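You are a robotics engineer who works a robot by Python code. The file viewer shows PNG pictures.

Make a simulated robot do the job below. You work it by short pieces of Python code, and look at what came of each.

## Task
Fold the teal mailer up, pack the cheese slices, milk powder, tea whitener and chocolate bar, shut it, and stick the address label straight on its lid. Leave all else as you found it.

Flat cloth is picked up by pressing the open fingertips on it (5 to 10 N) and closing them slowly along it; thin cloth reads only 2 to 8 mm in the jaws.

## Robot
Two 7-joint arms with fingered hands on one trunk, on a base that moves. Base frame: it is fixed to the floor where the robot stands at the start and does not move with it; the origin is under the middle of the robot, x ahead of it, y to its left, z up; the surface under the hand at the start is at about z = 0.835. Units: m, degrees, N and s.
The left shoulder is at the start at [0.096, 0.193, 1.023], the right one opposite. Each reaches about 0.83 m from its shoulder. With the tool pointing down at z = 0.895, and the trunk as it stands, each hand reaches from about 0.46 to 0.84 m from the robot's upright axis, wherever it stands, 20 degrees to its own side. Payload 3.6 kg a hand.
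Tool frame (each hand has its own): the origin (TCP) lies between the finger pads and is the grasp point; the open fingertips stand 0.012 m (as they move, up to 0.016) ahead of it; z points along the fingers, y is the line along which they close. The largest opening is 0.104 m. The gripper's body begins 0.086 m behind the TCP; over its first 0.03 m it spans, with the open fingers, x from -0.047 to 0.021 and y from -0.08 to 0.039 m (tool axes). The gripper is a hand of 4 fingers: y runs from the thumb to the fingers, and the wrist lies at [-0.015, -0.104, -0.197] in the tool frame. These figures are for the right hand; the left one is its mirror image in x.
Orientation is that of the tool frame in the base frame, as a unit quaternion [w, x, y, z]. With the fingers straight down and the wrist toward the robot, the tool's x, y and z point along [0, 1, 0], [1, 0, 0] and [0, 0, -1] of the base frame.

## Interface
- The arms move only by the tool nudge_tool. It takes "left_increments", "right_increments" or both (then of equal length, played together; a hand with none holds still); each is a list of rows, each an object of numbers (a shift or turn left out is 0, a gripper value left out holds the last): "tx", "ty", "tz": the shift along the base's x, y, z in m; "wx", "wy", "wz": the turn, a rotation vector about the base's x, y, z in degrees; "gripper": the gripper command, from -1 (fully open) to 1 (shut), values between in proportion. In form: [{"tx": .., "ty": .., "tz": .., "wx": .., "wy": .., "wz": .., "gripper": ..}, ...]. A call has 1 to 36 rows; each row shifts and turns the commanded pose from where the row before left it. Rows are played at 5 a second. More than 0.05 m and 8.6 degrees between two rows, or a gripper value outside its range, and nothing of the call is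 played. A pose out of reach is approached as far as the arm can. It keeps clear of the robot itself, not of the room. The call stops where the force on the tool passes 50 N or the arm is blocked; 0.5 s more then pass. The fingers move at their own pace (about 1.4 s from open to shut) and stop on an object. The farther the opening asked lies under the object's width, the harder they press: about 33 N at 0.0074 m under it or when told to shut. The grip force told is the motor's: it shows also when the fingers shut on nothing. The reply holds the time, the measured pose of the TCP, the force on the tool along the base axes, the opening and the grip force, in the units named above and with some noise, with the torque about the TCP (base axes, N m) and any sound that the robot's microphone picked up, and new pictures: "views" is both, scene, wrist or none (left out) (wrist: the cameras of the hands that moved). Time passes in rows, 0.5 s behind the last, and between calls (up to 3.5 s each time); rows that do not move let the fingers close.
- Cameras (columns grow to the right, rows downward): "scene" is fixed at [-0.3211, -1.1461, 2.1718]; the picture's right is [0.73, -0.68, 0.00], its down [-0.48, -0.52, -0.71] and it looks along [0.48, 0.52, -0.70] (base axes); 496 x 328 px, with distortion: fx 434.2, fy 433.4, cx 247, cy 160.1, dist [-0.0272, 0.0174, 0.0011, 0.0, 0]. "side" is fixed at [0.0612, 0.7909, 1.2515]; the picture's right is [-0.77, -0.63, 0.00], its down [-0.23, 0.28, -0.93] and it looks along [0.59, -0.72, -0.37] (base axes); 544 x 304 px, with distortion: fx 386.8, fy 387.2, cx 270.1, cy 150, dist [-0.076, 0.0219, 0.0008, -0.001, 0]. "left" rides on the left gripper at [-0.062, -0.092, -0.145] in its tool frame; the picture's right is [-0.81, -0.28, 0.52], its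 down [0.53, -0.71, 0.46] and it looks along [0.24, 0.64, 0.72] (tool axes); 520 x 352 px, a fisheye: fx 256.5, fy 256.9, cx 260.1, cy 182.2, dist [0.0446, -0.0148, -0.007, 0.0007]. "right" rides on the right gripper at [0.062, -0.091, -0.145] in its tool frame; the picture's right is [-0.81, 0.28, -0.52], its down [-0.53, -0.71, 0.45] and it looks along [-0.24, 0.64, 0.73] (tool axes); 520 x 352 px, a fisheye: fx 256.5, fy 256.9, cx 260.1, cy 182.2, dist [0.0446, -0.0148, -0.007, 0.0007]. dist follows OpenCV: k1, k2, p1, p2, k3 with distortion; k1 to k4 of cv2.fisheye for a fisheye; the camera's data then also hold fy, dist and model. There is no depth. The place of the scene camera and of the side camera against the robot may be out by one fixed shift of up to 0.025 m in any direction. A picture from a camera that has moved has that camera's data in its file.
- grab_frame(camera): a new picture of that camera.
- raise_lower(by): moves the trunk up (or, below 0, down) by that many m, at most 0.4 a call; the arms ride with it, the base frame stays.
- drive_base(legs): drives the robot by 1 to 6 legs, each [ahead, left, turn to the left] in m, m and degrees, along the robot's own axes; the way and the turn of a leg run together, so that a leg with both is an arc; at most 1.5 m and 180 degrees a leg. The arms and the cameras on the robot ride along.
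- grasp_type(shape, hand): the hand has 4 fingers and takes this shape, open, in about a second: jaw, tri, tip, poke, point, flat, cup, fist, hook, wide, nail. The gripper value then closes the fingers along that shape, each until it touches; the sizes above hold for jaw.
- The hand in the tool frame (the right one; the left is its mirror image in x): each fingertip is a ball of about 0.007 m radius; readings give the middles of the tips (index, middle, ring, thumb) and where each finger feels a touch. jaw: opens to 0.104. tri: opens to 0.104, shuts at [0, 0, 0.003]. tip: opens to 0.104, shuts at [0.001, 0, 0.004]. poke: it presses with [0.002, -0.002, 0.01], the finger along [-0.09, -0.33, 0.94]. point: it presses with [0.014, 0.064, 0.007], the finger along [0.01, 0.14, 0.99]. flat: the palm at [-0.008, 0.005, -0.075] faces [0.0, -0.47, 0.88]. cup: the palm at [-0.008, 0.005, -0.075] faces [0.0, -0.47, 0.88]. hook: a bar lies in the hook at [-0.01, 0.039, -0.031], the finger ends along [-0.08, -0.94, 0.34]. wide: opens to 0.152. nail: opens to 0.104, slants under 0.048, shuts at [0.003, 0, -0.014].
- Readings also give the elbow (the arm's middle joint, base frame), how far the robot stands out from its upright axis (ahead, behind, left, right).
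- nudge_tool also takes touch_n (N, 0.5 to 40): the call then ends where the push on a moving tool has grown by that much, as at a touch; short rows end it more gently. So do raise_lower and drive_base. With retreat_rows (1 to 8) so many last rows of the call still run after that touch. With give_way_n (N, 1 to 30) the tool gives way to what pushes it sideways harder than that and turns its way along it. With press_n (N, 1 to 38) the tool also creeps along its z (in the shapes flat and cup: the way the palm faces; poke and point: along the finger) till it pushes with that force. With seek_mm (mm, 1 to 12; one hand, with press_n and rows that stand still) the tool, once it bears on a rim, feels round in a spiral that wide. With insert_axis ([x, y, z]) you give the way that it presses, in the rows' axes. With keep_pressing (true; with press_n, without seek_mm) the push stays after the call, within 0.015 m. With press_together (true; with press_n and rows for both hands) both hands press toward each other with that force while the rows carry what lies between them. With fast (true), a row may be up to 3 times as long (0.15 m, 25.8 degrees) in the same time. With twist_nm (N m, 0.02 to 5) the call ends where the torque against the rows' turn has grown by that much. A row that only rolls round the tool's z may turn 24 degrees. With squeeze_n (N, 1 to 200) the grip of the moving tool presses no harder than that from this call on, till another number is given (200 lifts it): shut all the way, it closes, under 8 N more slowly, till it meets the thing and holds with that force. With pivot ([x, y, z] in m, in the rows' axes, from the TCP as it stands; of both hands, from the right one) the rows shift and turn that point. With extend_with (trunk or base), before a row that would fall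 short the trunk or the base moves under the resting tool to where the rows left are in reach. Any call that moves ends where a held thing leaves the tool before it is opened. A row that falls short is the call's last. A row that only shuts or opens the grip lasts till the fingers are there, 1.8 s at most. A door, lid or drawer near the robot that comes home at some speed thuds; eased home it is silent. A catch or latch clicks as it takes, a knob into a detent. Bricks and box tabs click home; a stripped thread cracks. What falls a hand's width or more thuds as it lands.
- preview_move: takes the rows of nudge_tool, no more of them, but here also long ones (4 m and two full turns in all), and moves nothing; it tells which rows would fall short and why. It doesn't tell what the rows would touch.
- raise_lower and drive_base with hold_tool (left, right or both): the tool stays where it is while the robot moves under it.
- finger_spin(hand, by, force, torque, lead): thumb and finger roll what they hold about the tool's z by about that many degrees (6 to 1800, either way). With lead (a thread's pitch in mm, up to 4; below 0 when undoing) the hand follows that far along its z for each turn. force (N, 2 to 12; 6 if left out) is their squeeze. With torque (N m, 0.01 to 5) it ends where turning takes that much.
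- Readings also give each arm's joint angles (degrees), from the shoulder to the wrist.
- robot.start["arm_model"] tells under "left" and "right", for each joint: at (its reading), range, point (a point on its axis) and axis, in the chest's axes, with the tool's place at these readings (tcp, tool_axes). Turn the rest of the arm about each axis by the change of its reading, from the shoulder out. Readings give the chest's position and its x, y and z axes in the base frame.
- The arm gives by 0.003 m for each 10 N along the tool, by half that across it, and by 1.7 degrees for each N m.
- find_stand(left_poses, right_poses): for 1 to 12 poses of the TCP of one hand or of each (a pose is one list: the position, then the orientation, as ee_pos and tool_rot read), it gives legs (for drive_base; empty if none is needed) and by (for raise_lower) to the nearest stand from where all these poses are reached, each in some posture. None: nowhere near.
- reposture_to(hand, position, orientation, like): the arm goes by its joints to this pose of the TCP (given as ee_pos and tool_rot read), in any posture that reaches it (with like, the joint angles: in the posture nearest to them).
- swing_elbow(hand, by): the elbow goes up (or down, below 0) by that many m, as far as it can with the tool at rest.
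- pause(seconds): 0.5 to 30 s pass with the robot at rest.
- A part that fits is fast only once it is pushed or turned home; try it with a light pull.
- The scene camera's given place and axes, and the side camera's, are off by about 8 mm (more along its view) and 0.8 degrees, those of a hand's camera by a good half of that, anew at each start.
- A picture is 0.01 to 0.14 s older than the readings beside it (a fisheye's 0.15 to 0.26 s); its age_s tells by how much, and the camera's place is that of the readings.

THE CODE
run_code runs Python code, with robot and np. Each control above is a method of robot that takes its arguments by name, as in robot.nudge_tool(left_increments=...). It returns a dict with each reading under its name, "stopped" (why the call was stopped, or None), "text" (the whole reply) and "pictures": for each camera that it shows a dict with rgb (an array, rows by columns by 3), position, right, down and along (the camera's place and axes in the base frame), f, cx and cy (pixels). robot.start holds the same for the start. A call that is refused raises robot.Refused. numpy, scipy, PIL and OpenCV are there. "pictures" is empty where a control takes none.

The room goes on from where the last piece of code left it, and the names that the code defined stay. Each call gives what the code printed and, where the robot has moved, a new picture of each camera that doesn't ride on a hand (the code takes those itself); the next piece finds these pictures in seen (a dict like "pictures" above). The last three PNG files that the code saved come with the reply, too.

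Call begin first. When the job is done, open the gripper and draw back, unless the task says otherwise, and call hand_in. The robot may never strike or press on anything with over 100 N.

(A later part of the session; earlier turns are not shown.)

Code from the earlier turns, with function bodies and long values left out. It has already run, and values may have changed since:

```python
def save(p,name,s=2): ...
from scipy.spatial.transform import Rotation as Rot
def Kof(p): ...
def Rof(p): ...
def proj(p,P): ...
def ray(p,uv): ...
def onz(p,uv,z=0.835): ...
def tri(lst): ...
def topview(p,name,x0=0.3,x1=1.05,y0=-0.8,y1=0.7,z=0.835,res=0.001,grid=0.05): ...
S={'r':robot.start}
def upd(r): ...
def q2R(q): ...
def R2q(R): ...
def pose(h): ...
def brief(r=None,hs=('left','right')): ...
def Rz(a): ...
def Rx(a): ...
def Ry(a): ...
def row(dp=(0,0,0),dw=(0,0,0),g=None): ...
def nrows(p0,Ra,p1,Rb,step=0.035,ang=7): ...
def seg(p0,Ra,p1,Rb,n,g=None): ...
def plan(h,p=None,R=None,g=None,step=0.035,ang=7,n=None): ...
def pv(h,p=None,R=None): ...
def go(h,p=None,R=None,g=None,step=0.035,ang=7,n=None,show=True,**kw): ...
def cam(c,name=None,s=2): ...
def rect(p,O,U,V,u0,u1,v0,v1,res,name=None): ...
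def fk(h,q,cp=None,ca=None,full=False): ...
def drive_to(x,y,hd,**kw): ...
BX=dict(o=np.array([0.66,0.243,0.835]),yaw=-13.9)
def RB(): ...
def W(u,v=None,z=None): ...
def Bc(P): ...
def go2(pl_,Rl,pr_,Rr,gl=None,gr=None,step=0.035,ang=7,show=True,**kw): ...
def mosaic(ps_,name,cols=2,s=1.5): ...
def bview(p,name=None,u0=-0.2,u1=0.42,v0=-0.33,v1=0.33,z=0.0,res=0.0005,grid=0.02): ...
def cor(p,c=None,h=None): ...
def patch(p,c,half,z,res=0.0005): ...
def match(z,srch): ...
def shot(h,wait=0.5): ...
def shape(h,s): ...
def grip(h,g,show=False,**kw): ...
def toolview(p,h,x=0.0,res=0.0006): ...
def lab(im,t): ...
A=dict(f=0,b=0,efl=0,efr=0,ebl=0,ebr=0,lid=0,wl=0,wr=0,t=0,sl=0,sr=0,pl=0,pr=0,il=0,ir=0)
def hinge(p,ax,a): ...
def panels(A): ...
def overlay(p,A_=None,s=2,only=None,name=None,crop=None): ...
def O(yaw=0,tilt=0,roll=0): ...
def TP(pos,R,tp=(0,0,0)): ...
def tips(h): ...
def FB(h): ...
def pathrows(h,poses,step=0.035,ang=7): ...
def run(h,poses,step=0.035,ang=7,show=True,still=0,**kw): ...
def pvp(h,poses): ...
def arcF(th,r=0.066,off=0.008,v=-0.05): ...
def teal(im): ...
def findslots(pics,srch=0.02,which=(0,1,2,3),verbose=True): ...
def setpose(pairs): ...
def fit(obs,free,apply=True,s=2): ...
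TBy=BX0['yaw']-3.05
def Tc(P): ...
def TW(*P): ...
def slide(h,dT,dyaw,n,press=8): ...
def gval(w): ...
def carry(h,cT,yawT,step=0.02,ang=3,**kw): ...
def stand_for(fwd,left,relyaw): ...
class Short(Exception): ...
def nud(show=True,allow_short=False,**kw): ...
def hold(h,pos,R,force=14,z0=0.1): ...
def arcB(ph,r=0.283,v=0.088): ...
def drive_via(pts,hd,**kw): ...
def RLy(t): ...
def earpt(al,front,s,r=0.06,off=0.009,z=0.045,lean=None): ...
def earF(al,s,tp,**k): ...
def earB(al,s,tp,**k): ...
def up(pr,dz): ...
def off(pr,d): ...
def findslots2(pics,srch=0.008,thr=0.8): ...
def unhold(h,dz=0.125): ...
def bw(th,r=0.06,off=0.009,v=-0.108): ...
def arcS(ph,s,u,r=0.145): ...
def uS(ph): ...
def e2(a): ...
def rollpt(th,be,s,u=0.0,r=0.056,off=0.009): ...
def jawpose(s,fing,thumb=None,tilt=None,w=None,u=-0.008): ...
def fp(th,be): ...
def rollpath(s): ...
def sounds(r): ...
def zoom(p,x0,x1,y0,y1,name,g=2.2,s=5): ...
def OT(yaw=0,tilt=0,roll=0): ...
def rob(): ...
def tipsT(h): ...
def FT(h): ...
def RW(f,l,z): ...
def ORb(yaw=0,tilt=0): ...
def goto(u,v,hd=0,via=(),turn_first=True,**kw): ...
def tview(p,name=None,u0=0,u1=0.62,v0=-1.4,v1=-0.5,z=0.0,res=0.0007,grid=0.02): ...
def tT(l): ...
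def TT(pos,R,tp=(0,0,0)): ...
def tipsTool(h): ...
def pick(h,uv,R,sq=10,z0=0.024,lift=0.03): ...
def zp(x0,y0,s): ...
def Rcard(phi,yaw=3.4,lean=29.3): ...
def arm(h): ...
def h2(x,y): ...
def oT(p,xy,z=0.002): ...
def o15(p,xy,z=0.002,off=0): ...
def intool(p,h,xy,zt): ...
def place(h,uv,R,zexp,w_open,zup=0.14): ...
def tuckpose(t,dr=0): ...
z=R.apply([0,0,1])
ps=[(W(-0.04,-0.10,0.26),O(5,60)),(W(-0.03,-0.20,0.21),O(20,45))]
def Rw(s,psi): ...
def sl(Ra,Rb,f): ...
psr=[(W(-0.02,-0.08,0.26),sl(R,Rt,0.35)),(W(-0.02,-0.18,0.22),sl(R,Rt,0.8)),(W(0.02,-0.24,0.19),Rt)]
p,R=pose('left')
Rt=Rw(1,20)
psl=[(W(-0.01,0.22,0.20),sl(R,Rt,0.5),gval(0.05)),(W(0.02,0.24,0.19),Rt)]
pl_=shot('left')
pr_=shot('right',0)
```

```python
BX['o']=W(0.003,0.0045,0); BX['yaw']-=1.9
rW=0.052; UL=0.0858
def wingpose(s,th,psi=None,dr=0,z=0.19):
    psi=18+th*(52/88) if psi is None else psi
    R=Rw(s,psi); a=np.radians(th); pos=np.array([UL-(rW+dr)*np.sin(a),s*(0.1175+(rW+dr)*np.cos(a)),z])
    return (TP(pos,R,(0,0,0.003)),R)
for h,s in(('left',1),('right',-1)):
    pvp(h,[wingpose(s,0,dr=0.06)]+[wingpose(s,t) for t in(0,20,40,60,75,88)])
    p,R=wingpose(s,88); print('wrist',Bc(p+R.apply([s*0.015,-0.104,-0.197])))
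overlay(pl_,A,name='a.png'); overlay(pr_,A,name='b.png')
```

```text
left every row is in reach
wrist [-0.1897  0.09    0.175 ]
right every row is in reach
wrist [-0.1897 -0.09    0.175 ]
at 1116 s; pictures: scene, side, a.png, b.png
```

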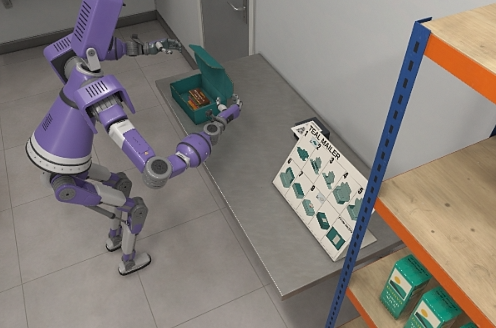

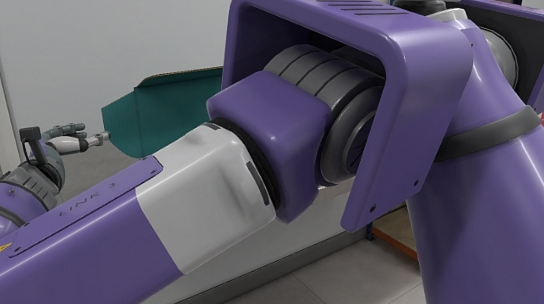

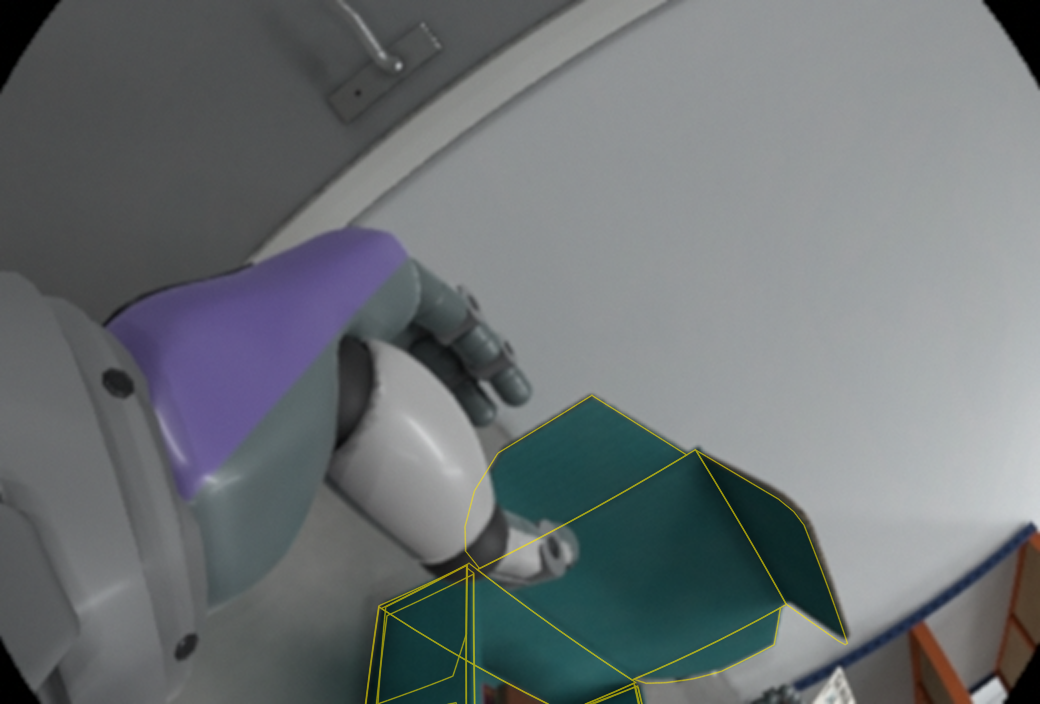

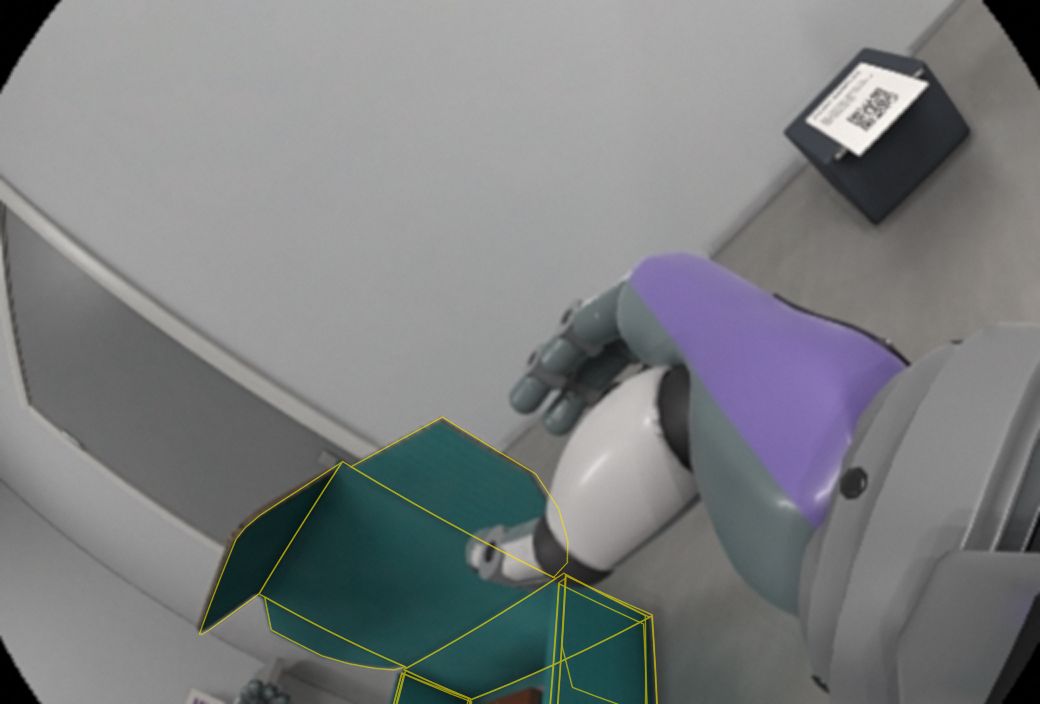

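```python
def run2(pairs,step=0.02,ang=5,still=0,show=False,**kw):
    (pl0,Rl0),(pr0,Rr0)=pose('left'),pose('right'); L=[];Rr_=[]
    for a,b in pairs:
        n=max(nrows(pl0,Rl0,a[0],a[1],step,ang),nrows(pr0,Rr0,b[0],b[1],step,ang))
        L+=seg(pl0,Rl0,a[0],a[1],n,a[2] if len(a)>2 else None); Rr_+=seg(pr0,Rr0,b[0],b[1],n,b[2] if len(b)>2 else None)
        pl0,Rl0,pr0,Rr0=np.array(a[0]),a[1],np.array(b[0]),b[1]
    L+=[row()]*still; Rr_+=[row()]*still
    while L:
        r=nud(show=False,left_increments=L[:36],right_increments=Rr_[:36],**kw); L=L[36:]; Rr_=Rr_[36:]
        if r['stopped']: break
    if show: brief(r)
    return r
def grip2(g,**kw): return nud(show=False,left_increments=[row(g=g)],right_increments=[row(g=g)],**kw)
def WP(th,**k): return (wingpose(1,th,**k),wingpose(-1,th,**k))
def F2(): return FB('left').round(1),FB('right').round(1)
run2([WP(0,dr=0.055)]); run2([WP(0)],step=0.006,touch_n=2); print(F2())
grip2(gval(0.015),squeeze_n=18); grip2(1); print(F2(),S['left_grip_width'],S['right_grip_width'],S['left_finger_force'],S['right_finger_force'])
for t in (15,30,45):
    run2([WP(x) for x in np.arange(t-12,t+0.1,3)],still=2); print(t,F2(),S['left_joint angles'][4:],S['right_joint angles'][4:])
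pl_=shot('left',0); pr_=shot('right',0); overlay(pl_,dict(A,wl=45,wr=45),name='a.png'); overlay(pr_,dict(A,wl=45,wr=45),name='b.png')
```

```text
(array([ 0.3, -0.6,  1. ]), array([ 0.7, -0.2,  0.9]))
(array([ 0.4, -1.6, -0.3]), array([0.5, 0.9, 0.2])) 0.0004 0.0 18.5 18.2
15 (array([1.1, 1.3, 2.9]), array([-0.9, -1.3, -0.3])) [1.3, -4.8, 150.0] [1.6, -13.2, 146.4]
30 (array([0.8, 3.3, 1.9]), array([-0.2, -4.1, -0.3])) [-5.2, -21.6, 149.2] [-7.4, -28.1, 145.6]
45 (array([0.3, 3.3, 0.8]), array([-0.7, -5.2,  0.4])) [-13.9, -34.8, 147.8] [-17.1, -41.1, 144.7]
at 1129 s; pictures: scene, side, a.png, b.png
```

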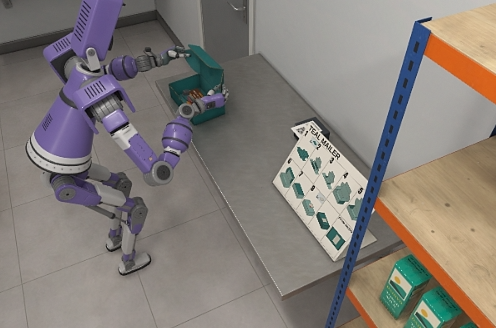

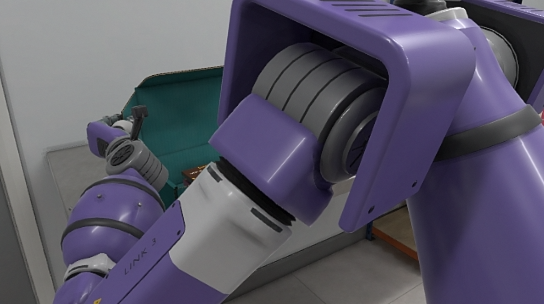

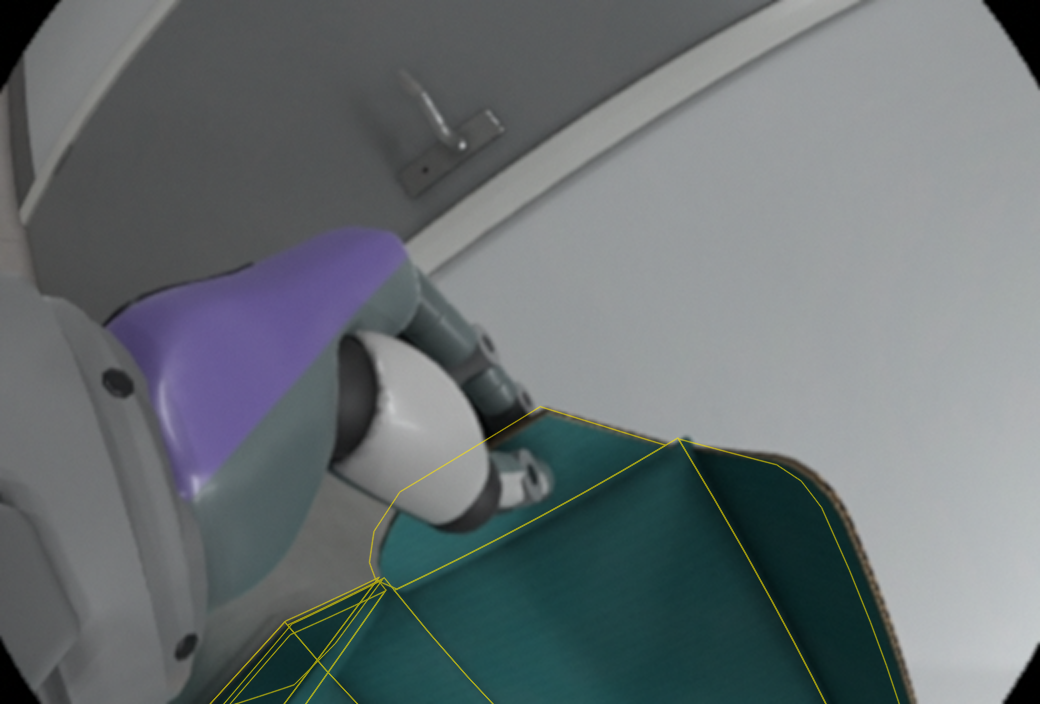

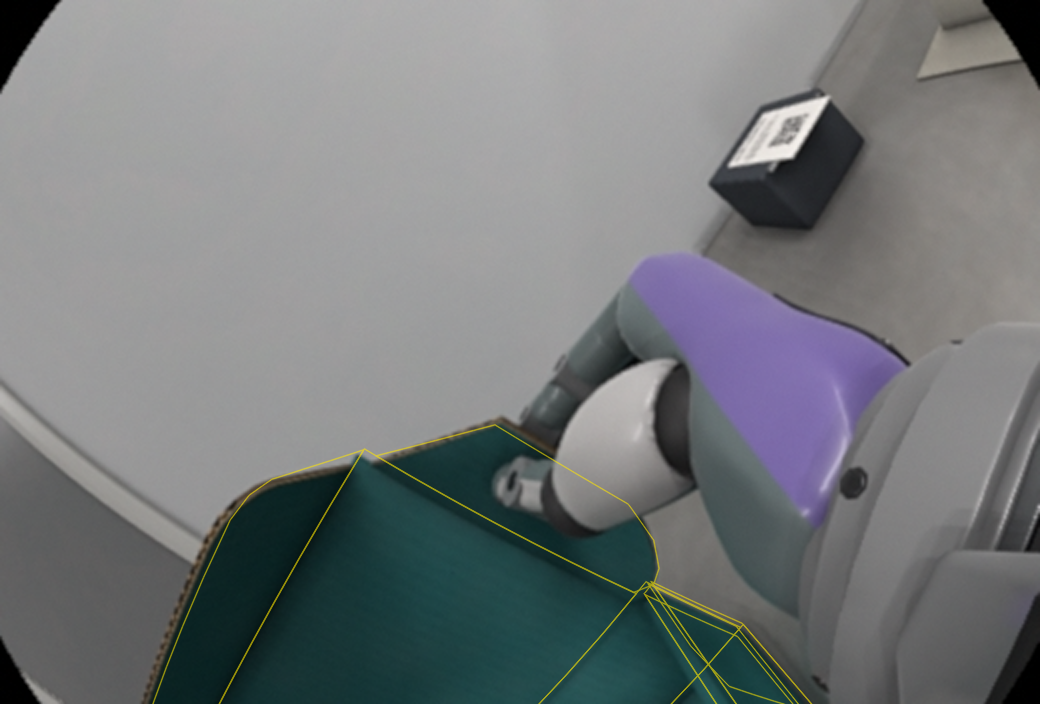

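```python
for t0,t in ((48,63),(66,78),(80,88)):
    run2([WP(x) for x in np.linspace(t0,t,5)],still=2); print(t,F2(),S['left_joint angles'],S['right_joint angles'])
pl_=shot('left',0); pr_=shot('right',0); overlay(pl_,dict(A,wl=88,wr=88),name='a.png'); overlay(pr_,dict(A,wl=88,wr=88),name='b.png')
```

```text
63 (array([-1.4,  4.6,  3.8]), array([ 0.8, -3.6, -2.1])) [42.3, 33.2, -26.5, 125.6, -25.1, -50.2, 144.5] [41.0, 28.2, -27.1, 127.4, -30.1, -55.0, 142.0]
78 (array([-0.3,  4.4,  1.6]), array([ 0.3, -4.9, -0.8])) [41.9, 23.4, -29.1, 126.1, -37.0, -60.1, 141.9] [41.2, 18.1, -30.4, 126.0, -43.0, -63.5, 140.4]
88 (array([-0.7,  5.4,  1.9]), array([-0.6, -4.6,  0. ])) [42.4, 16.5, -31.3, 124.1, -46.1, -65.2, 141.6] [42.1, 11.9, -33.4, 123.6, -52.2, -69.2, 140.8]
at 1134 s; pictures: scene, side, a.png, b.png
```

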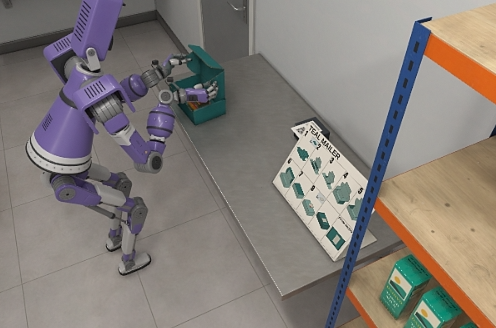

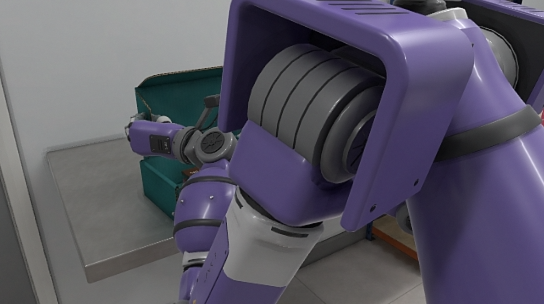

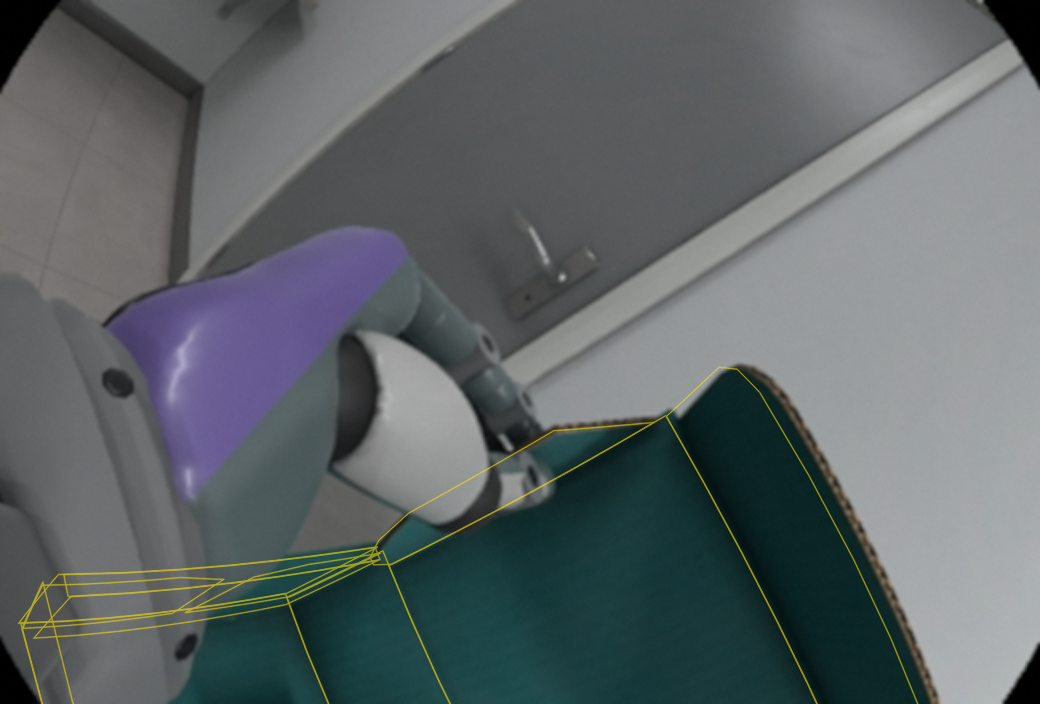

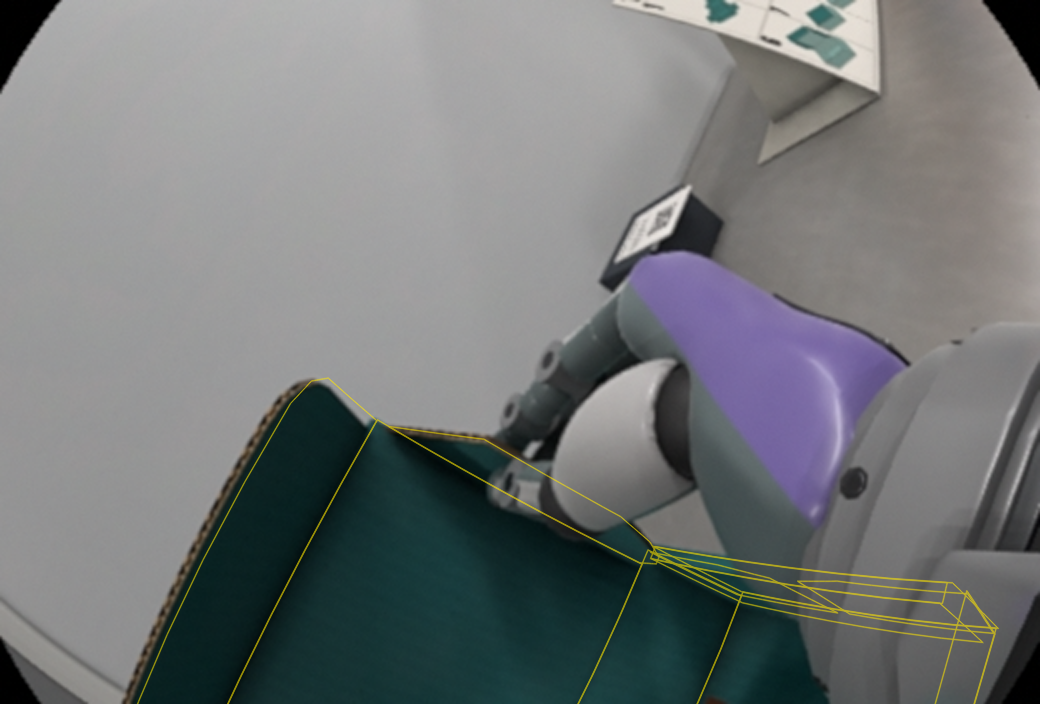

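```python
run2([WP(x) for x in np.linspace(84,60,7)],still=1); print(F2())
grip2(gval(0.043))
run2([WP(60,dr=0.05)],step=0.012)
run2([((W(0.0,0.225,0.195),Rw(1,20)),(W(0.0,-0.225,0.195),Rw(-1,20)))])
print(S['left_joint angles'],S['right_joint angles'],rob())
pl_=shot('left'); pr_=shot('right',0); overlay(pl_,dict(A,wl=58,wr=58),name='a.png'); overlay(pr_,dict(A,wl=58,wr=58),name='b.png')
```

```text
(array([-0.9,  1.6,  2.7]), array([ 0.2, -1.4,  2.5]))
[41.0, 70.8, -24.6, 108.0, 4.0, 11.2, 154.1] [29.9, 67.6, -13.9, 115.9, 5.9, 2.0, 148.8] [-0.4098 -0.376   7.65  ]
at 1141 s; pictures: scene, side, a.png, b.png
```

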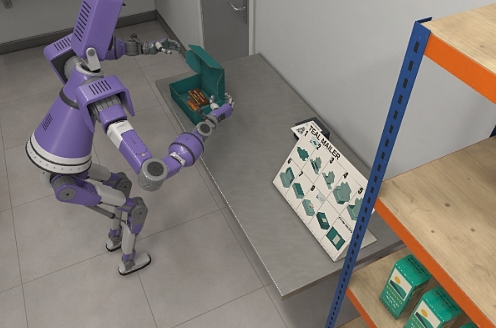

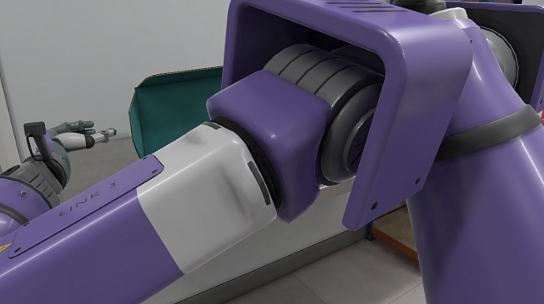

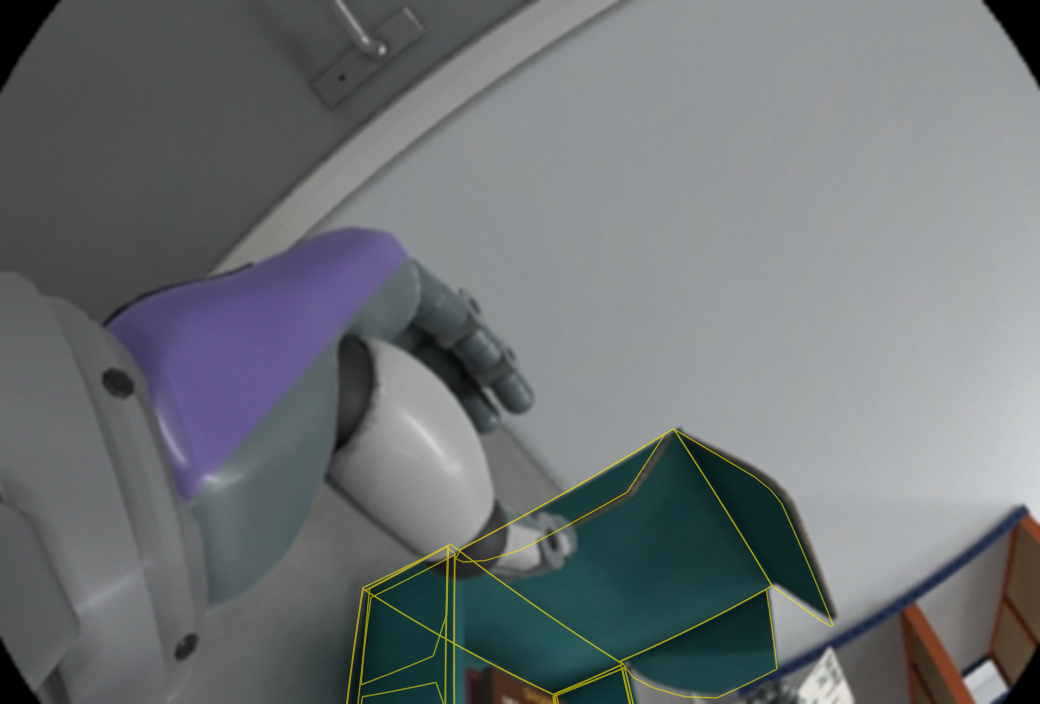

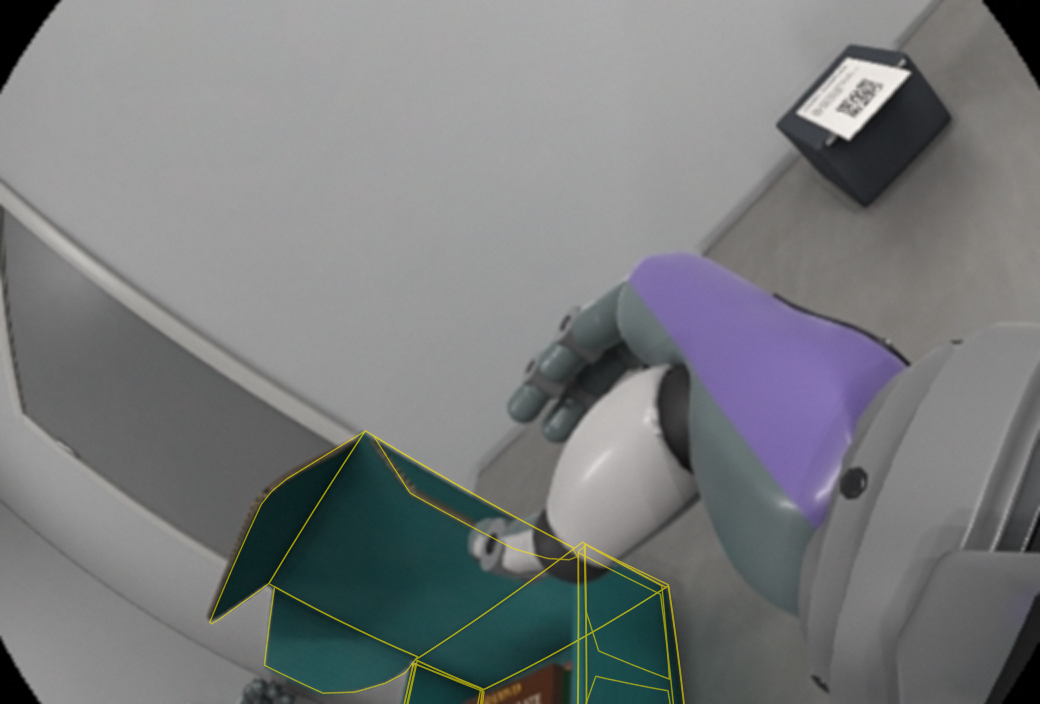

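```python
A.update(wl=58,wr=58)
t=Tc(W(-0.47,0,0)); print(t,BX['yaw']-TBy)
goto(t[0],t[1],BX['yaw']-TBy)
print(Bc(pose('left')[0]),Bc(pose('right')[0]))
HG=np.array([0.0845,0,0.080])
def lidpt(phi,a,n,v):
    f=np.radians(phi); return HG+a*np.array([-np.sin(f),0,np.cos(f)])+n*np.array([-np.cos(f),0,-np.sin(f)])+np.array([0,v,0])
def closepose(s,phi,dv=0,dn=0,a0=0.118,psi=-27):
    R=RB()*Ry(-phi)*RB().inv()*Rw(s,psi)
    pos=lidpt(phi,a0,0.01675+dn,s*(0.11025+dv))
    return (TP(pos,R,(0,0,0.003)),R)
def CP(phi,**k): return (closepose(1,phi,**k),closepose(-1,phi,**k))
for h,s in(('left',1),('right',-1)):
    pvp(h,[closepose(s,0,dv=0.08,dn=-0.005),closepose(s,0,dn=-0.005)]+[closepose(s,t) for t in(15,30,45,60)])
    p,R=closepose(s,58); print('wrist',Bc(p+R.apply([s*0.015,-0.104,-0.197])),'thumb',Bc(p+R.apply([0,-0.0283,0.003])),'index',Bc(p+R.apply([-s*0.006,0.0283,0.003])))
```

```text
[-0.3397 -0.3429  0.    ] 5.930256427182579
[0.1892, 0.3328, -10.7] None box coords [-0.4704 -0.0061  0.0004]
rob [-0.3395 -0.349   6.25  ] [0.604, 0.261, 0.556, 0.554]
[0.0816 0.2287 0.196 ] [ 0.0676 -0.22    0.1937]
left every row is in reach
wrist [-0.0127  0.3357  0.1188] thumb [-0.0378  0.1231  0.1069] index [-0.0162  0.0974  0.1529]
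right every row is in reach
wrist [-0.0127 -0.3357  0.1188] thumb [-0.0378 -0.1231  0.1069] index [-0.0162 -0.0974  0.1529]
at 1144 s; pictures: scene, side
```

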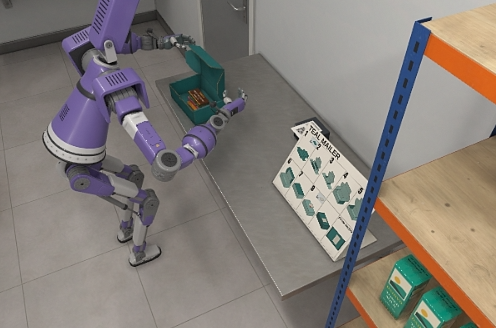

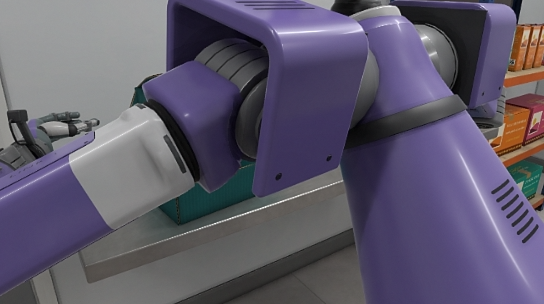

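```python
run2([CP(0,dv=0.085,dn=-0.005)]); print(S['left_joint angles'],S['right_joint angles'],arm('left'),arm('right'),S['left_grip_width'],S['right_grip_width'])
pl_=shot('left'); pr_=shot('right',0); overlay(pl_,A,name='a.png'); overlay(pr_,A,name='b.png')
```

```text
[88.3, 53.8, -63.7, 63.6, -14.4, 73.4, 172.5] [88.1, 53.9, -64.0, 64.5, -13.6, 72.4, 172.3] {'sh': array([-0.286, -0.148,  0.323]), 'el': array([-0.129,  0.107,  0.229]), 'wr': array([0.156, 0.132, 0.186])} {'sh': array([-0.245, -0.531,  0.323]), 'el': array([-0.039, -0.747,  0.229]), 'wr': array([ 0.244, -0.707,  0.184])} 0.0428 0.0421
at 1147 s; pictures: scene, side, a.png, b.png
```

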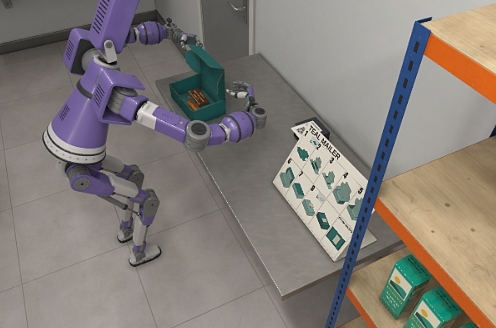

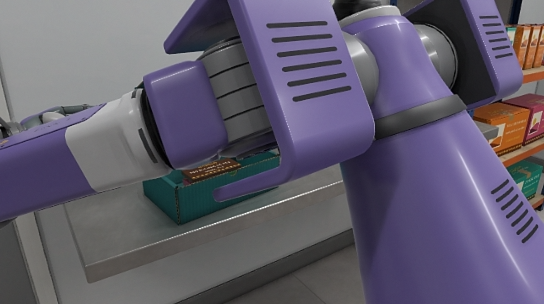

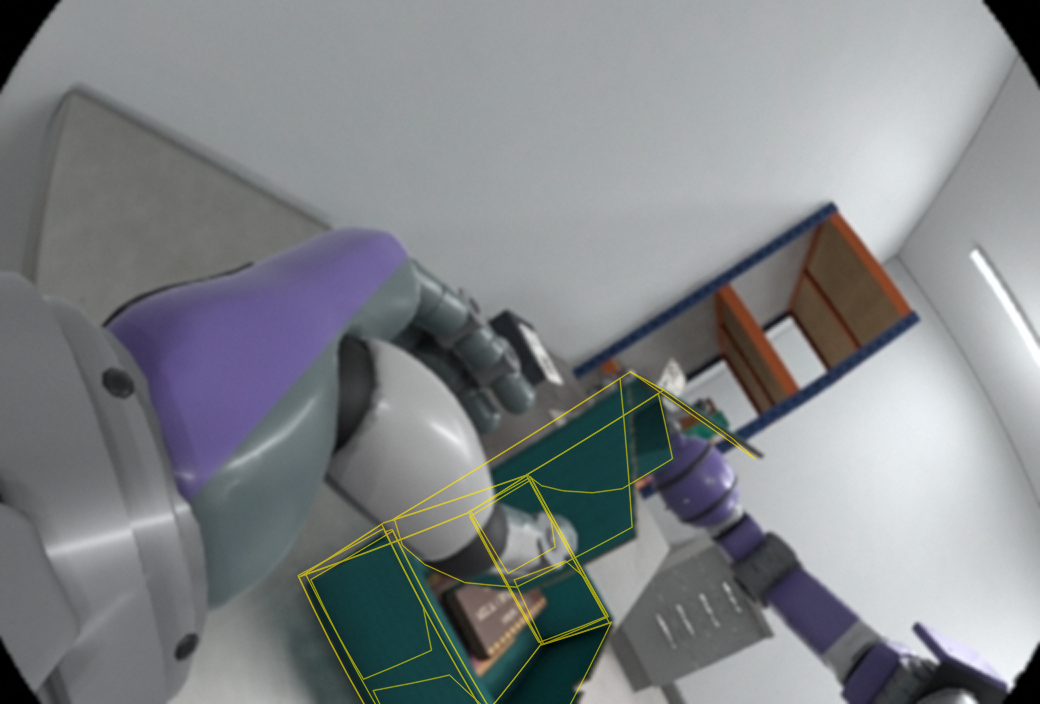

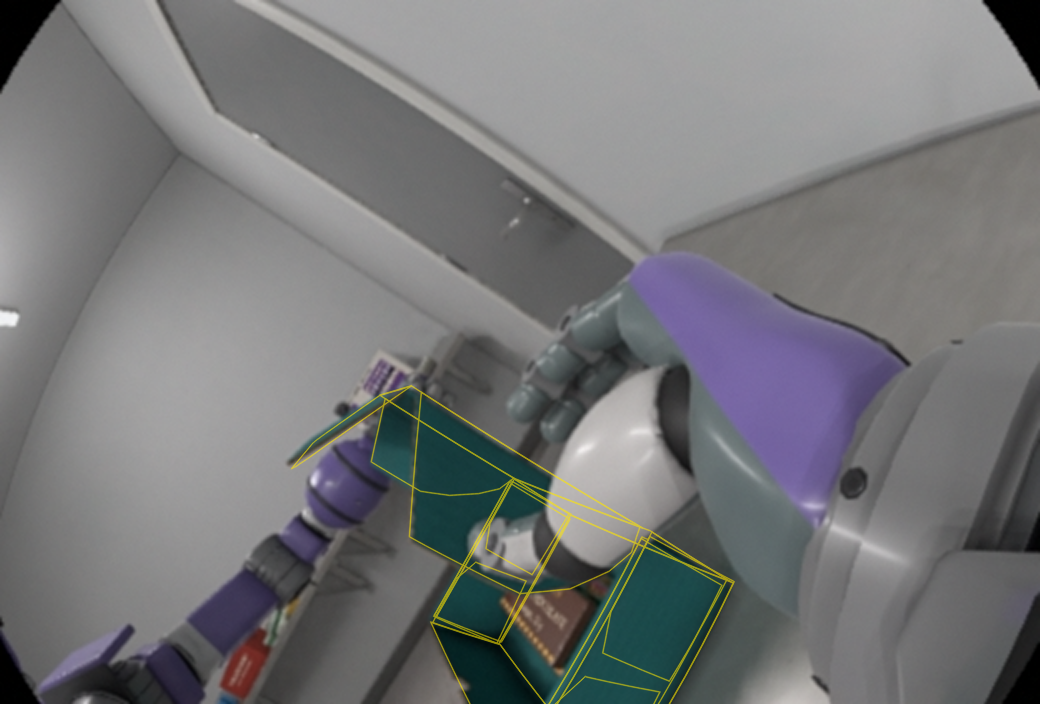

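```python
run2([CP(0,dv=0.035,dn=-0.005)],step=0.01,still=2); print(F2())
run2([CP(0,dv=0.015,dn=-0.005)],step=0.003,still=3); print(F2())
run2([CP(0,dv=0.0,dn=-0.004)],step=0.003,still=3); print(F2(),S['left_grip_width'],S['right_grip_width'])
print(tips('left'),tips('right'),S.get('left_touch'),S.get('right_touch'))
pl_=shot('left',0); pr_=shot('right',0); overlay(pl_,dict(A,wl=94,wr=94),name='a.png'); overlay(pr_,dict(A,wl=94,wr=94),name='b.png')
```

```text
(array([-0.5, -0.3,  0.1]), array([0.3, 0.2, 0.3]))
(array([-0.7,  1.8,  0.4]), array([-0.3, -1. , -0.4]))
(array([-0.6,  1.2, -0.1]), array([-0.9, -1.4,  0.2])) 0.0442 0.0432
[[0.0967 0.0985 0.2032]
 [0.0977 0.0984 0.1855]
 [0.0987 0.1014 0.1707]
 [0.0449 0.1253 0.1972]] [[ 0.0961 -0.0969  0.204 ]
 [ 0.0969 -0.0967  0.1877]
 [ 0.0987 -0.1007  0.1709]
 [ 0.0466 -0.1236  0.1979]] [None, None, None, [-0.0004, -0.0266, 0.0092]] [None, None, None, [-0.0002, -0.0258, 0.0097]]
at 1153 s; pictures: scene, side, a.png, b.png
```

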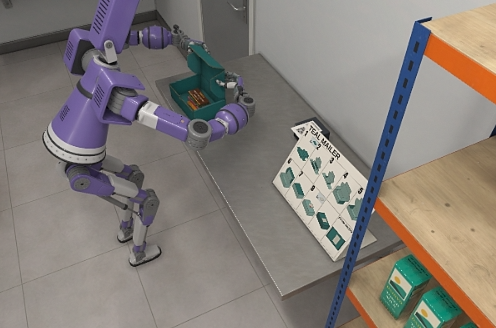

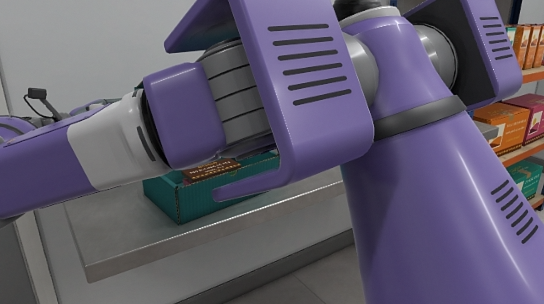

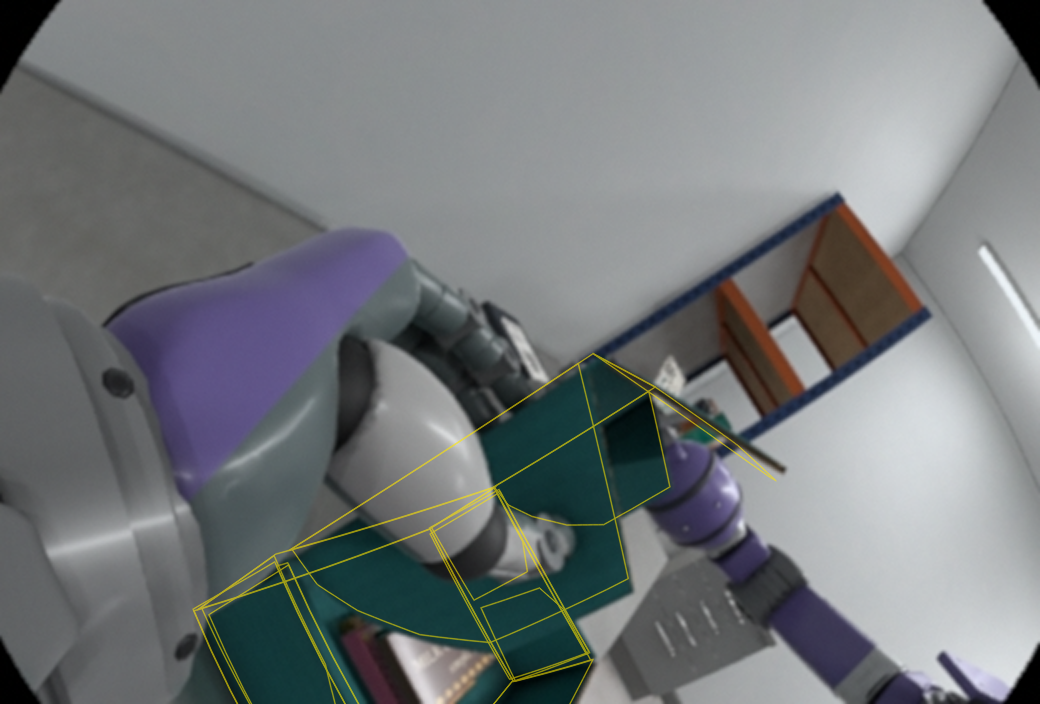

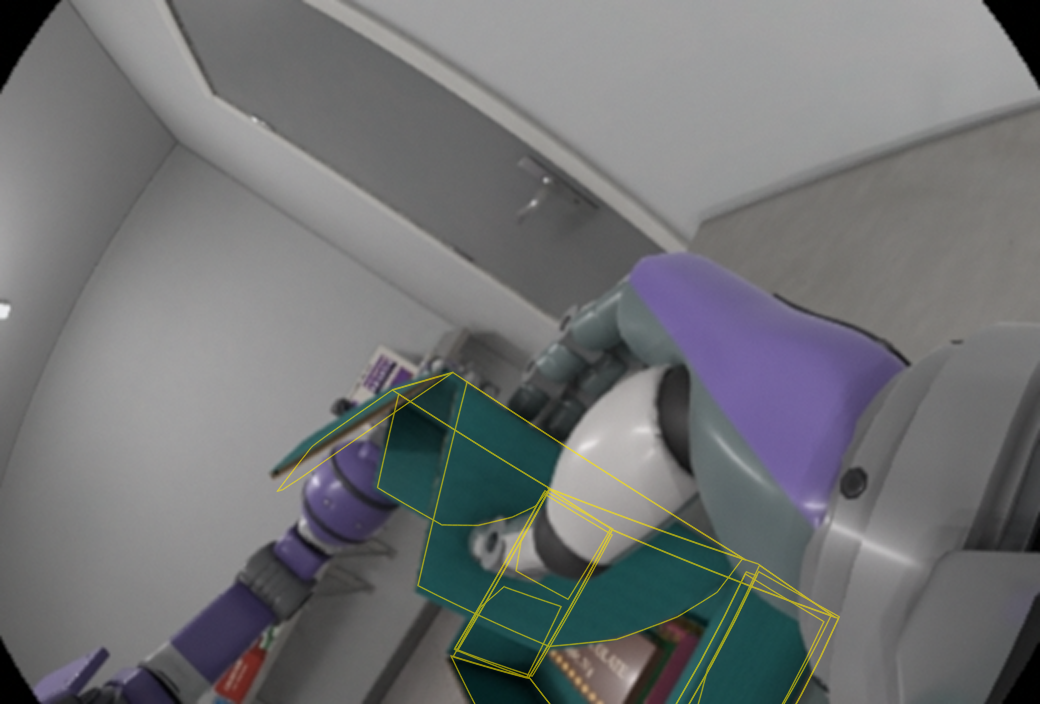

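```python
DV=-0.003
run2([CP(0,dv=DV,dn=-0.002)],step=0.002)
for p0,p1 in((2,16),(18,30)):
    r=run2([CP(x,dv=DV) for x in np.arange(p0,p1+0.1,2)],still=3); print(p1,F2(),r.get('left_touch'),r.get('right_touch'))
print(arm('left'),arm('right'))
pl_=shot('left',0); pr_=shot('right',0); overlay(pl_,dict(A,wl=96,wr=96,lid=33),name='a.png'); overlay(pr_,dict(A,wl=96,wr=96,lid=33),name='b.png')
```

```text
16 (array([0.4, 1.1, 1. ]), array([ 0.1, -1.6,  0.2])) [None, None, None, [-0.001, -0.0257, 0.0077]] [None, None, None, [0.0002, -0.025, 0.0091]]
30 (array([1.2, 1.1, 1.6]), array([-1. , -1.1,  1.1])) [[-0.0055, 0.0243, 0.007], [0.0117, 0.0227, 0.0063], None, [0.0008, -0.0255, 0.0077]] [None, None, None, [0.0003, -0.0266, 0.0082]]
{'sh': array([-0.287, -0.147,  0.322]), 'el': array([-0.165,  0.117,  0.207]), 'wr': array([0.109, 0.038, 0.16 ])} {'sh': array([-0.246, -0.53 ,  0.322]), 'el': array([-0.069, -0.763,  0.208]), 'wr': array([ 0.18 , -0.623,  0.16 ])}
at 1159 s; pictures: scene, side, a.png, b.png
```

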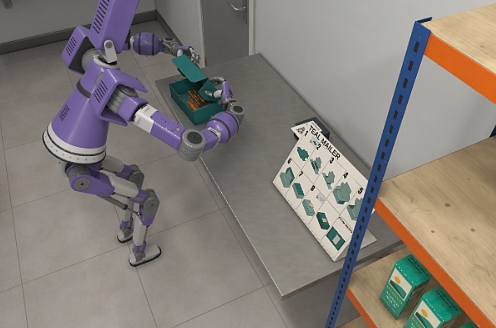

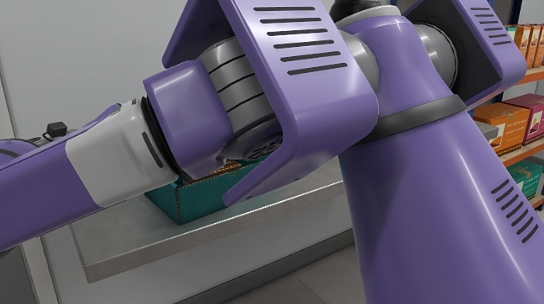

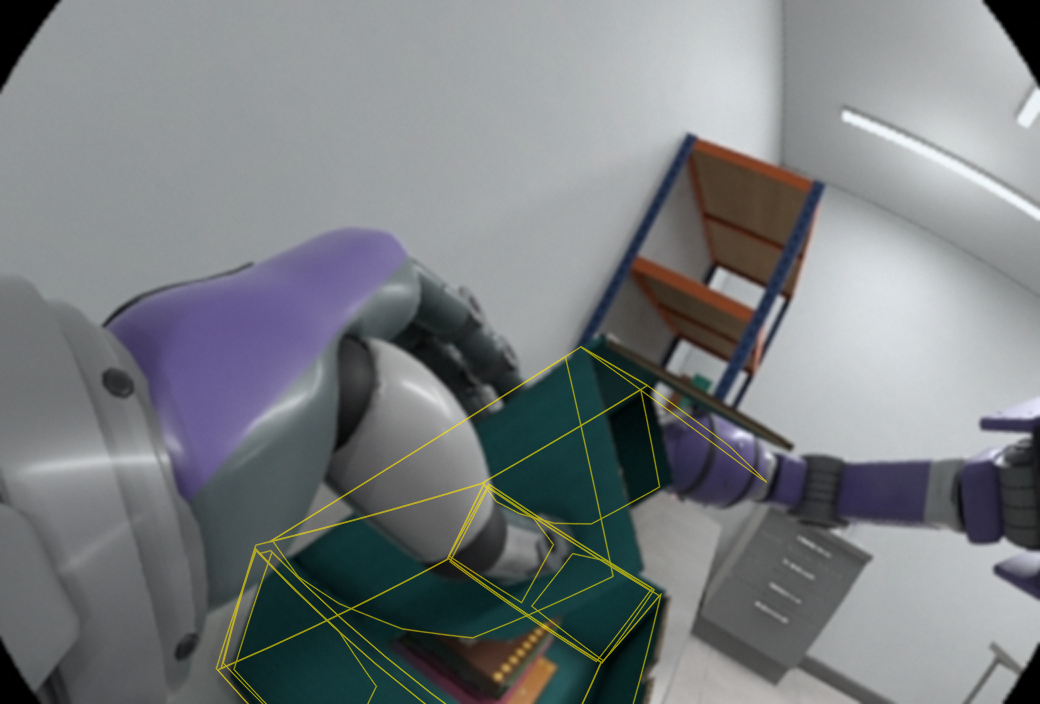

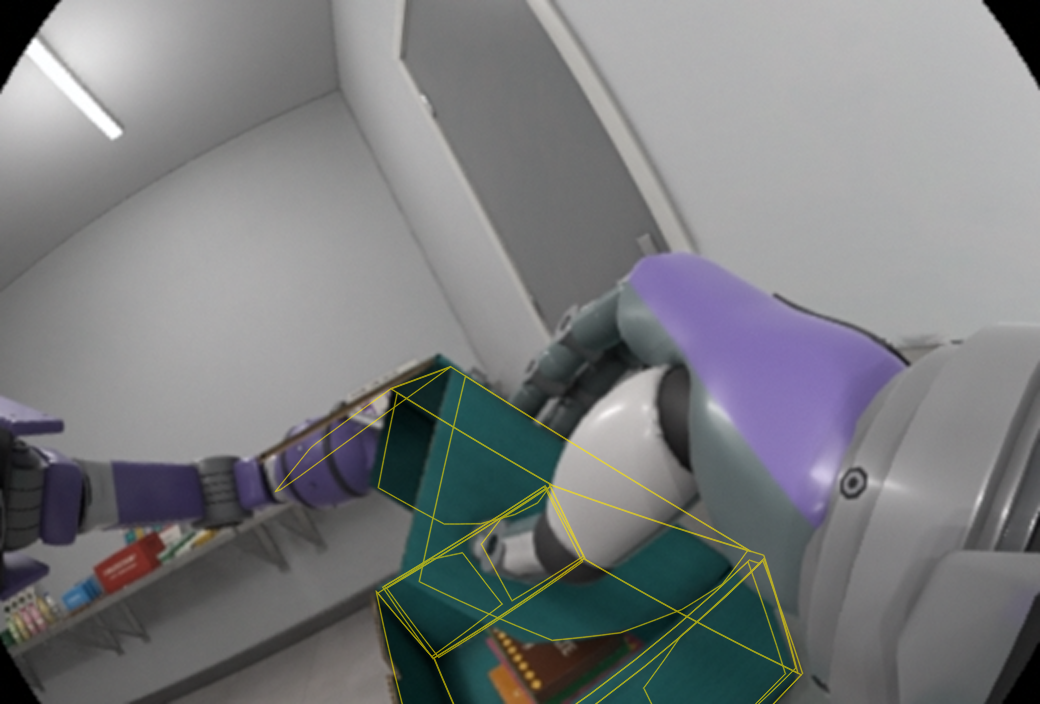

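```python
zoom(pl_,90,420,150,352,'a.png',g=1.8,s=4); zoom(pr_,110,440,150,352,'b.png',g=1.8,s=4)
obs=[(pl_,'wl',5,None,(642,577)),(pr_,'wr',5,None,(396,580)),(pl_,'lid',1,None,(599,337)),(pr_,'lid',2,None,(439,355)),(pl_,'wr',5,None,(672,488)),(pr_,'wl',5,None,(369,487))]
A.update(wl=96,wr=96,lid=33)
fit(obs,['u','v','lid','wl','wr'],apply=False)
```

```text
{'u': np.float64(-11.1), 'v': np.float64(-3.9), 'lid': np.float64(29.8), 'wl': np.float64(89.1), 'wr': np.float64(95.1)} res [-1.4 -1.1 -0.9 -0.  -0.7  2.  -0.4  1.8 -0.1 -2.9 -1.9 -1.9]
at 1159 s; pictures: a.png, b.png
```

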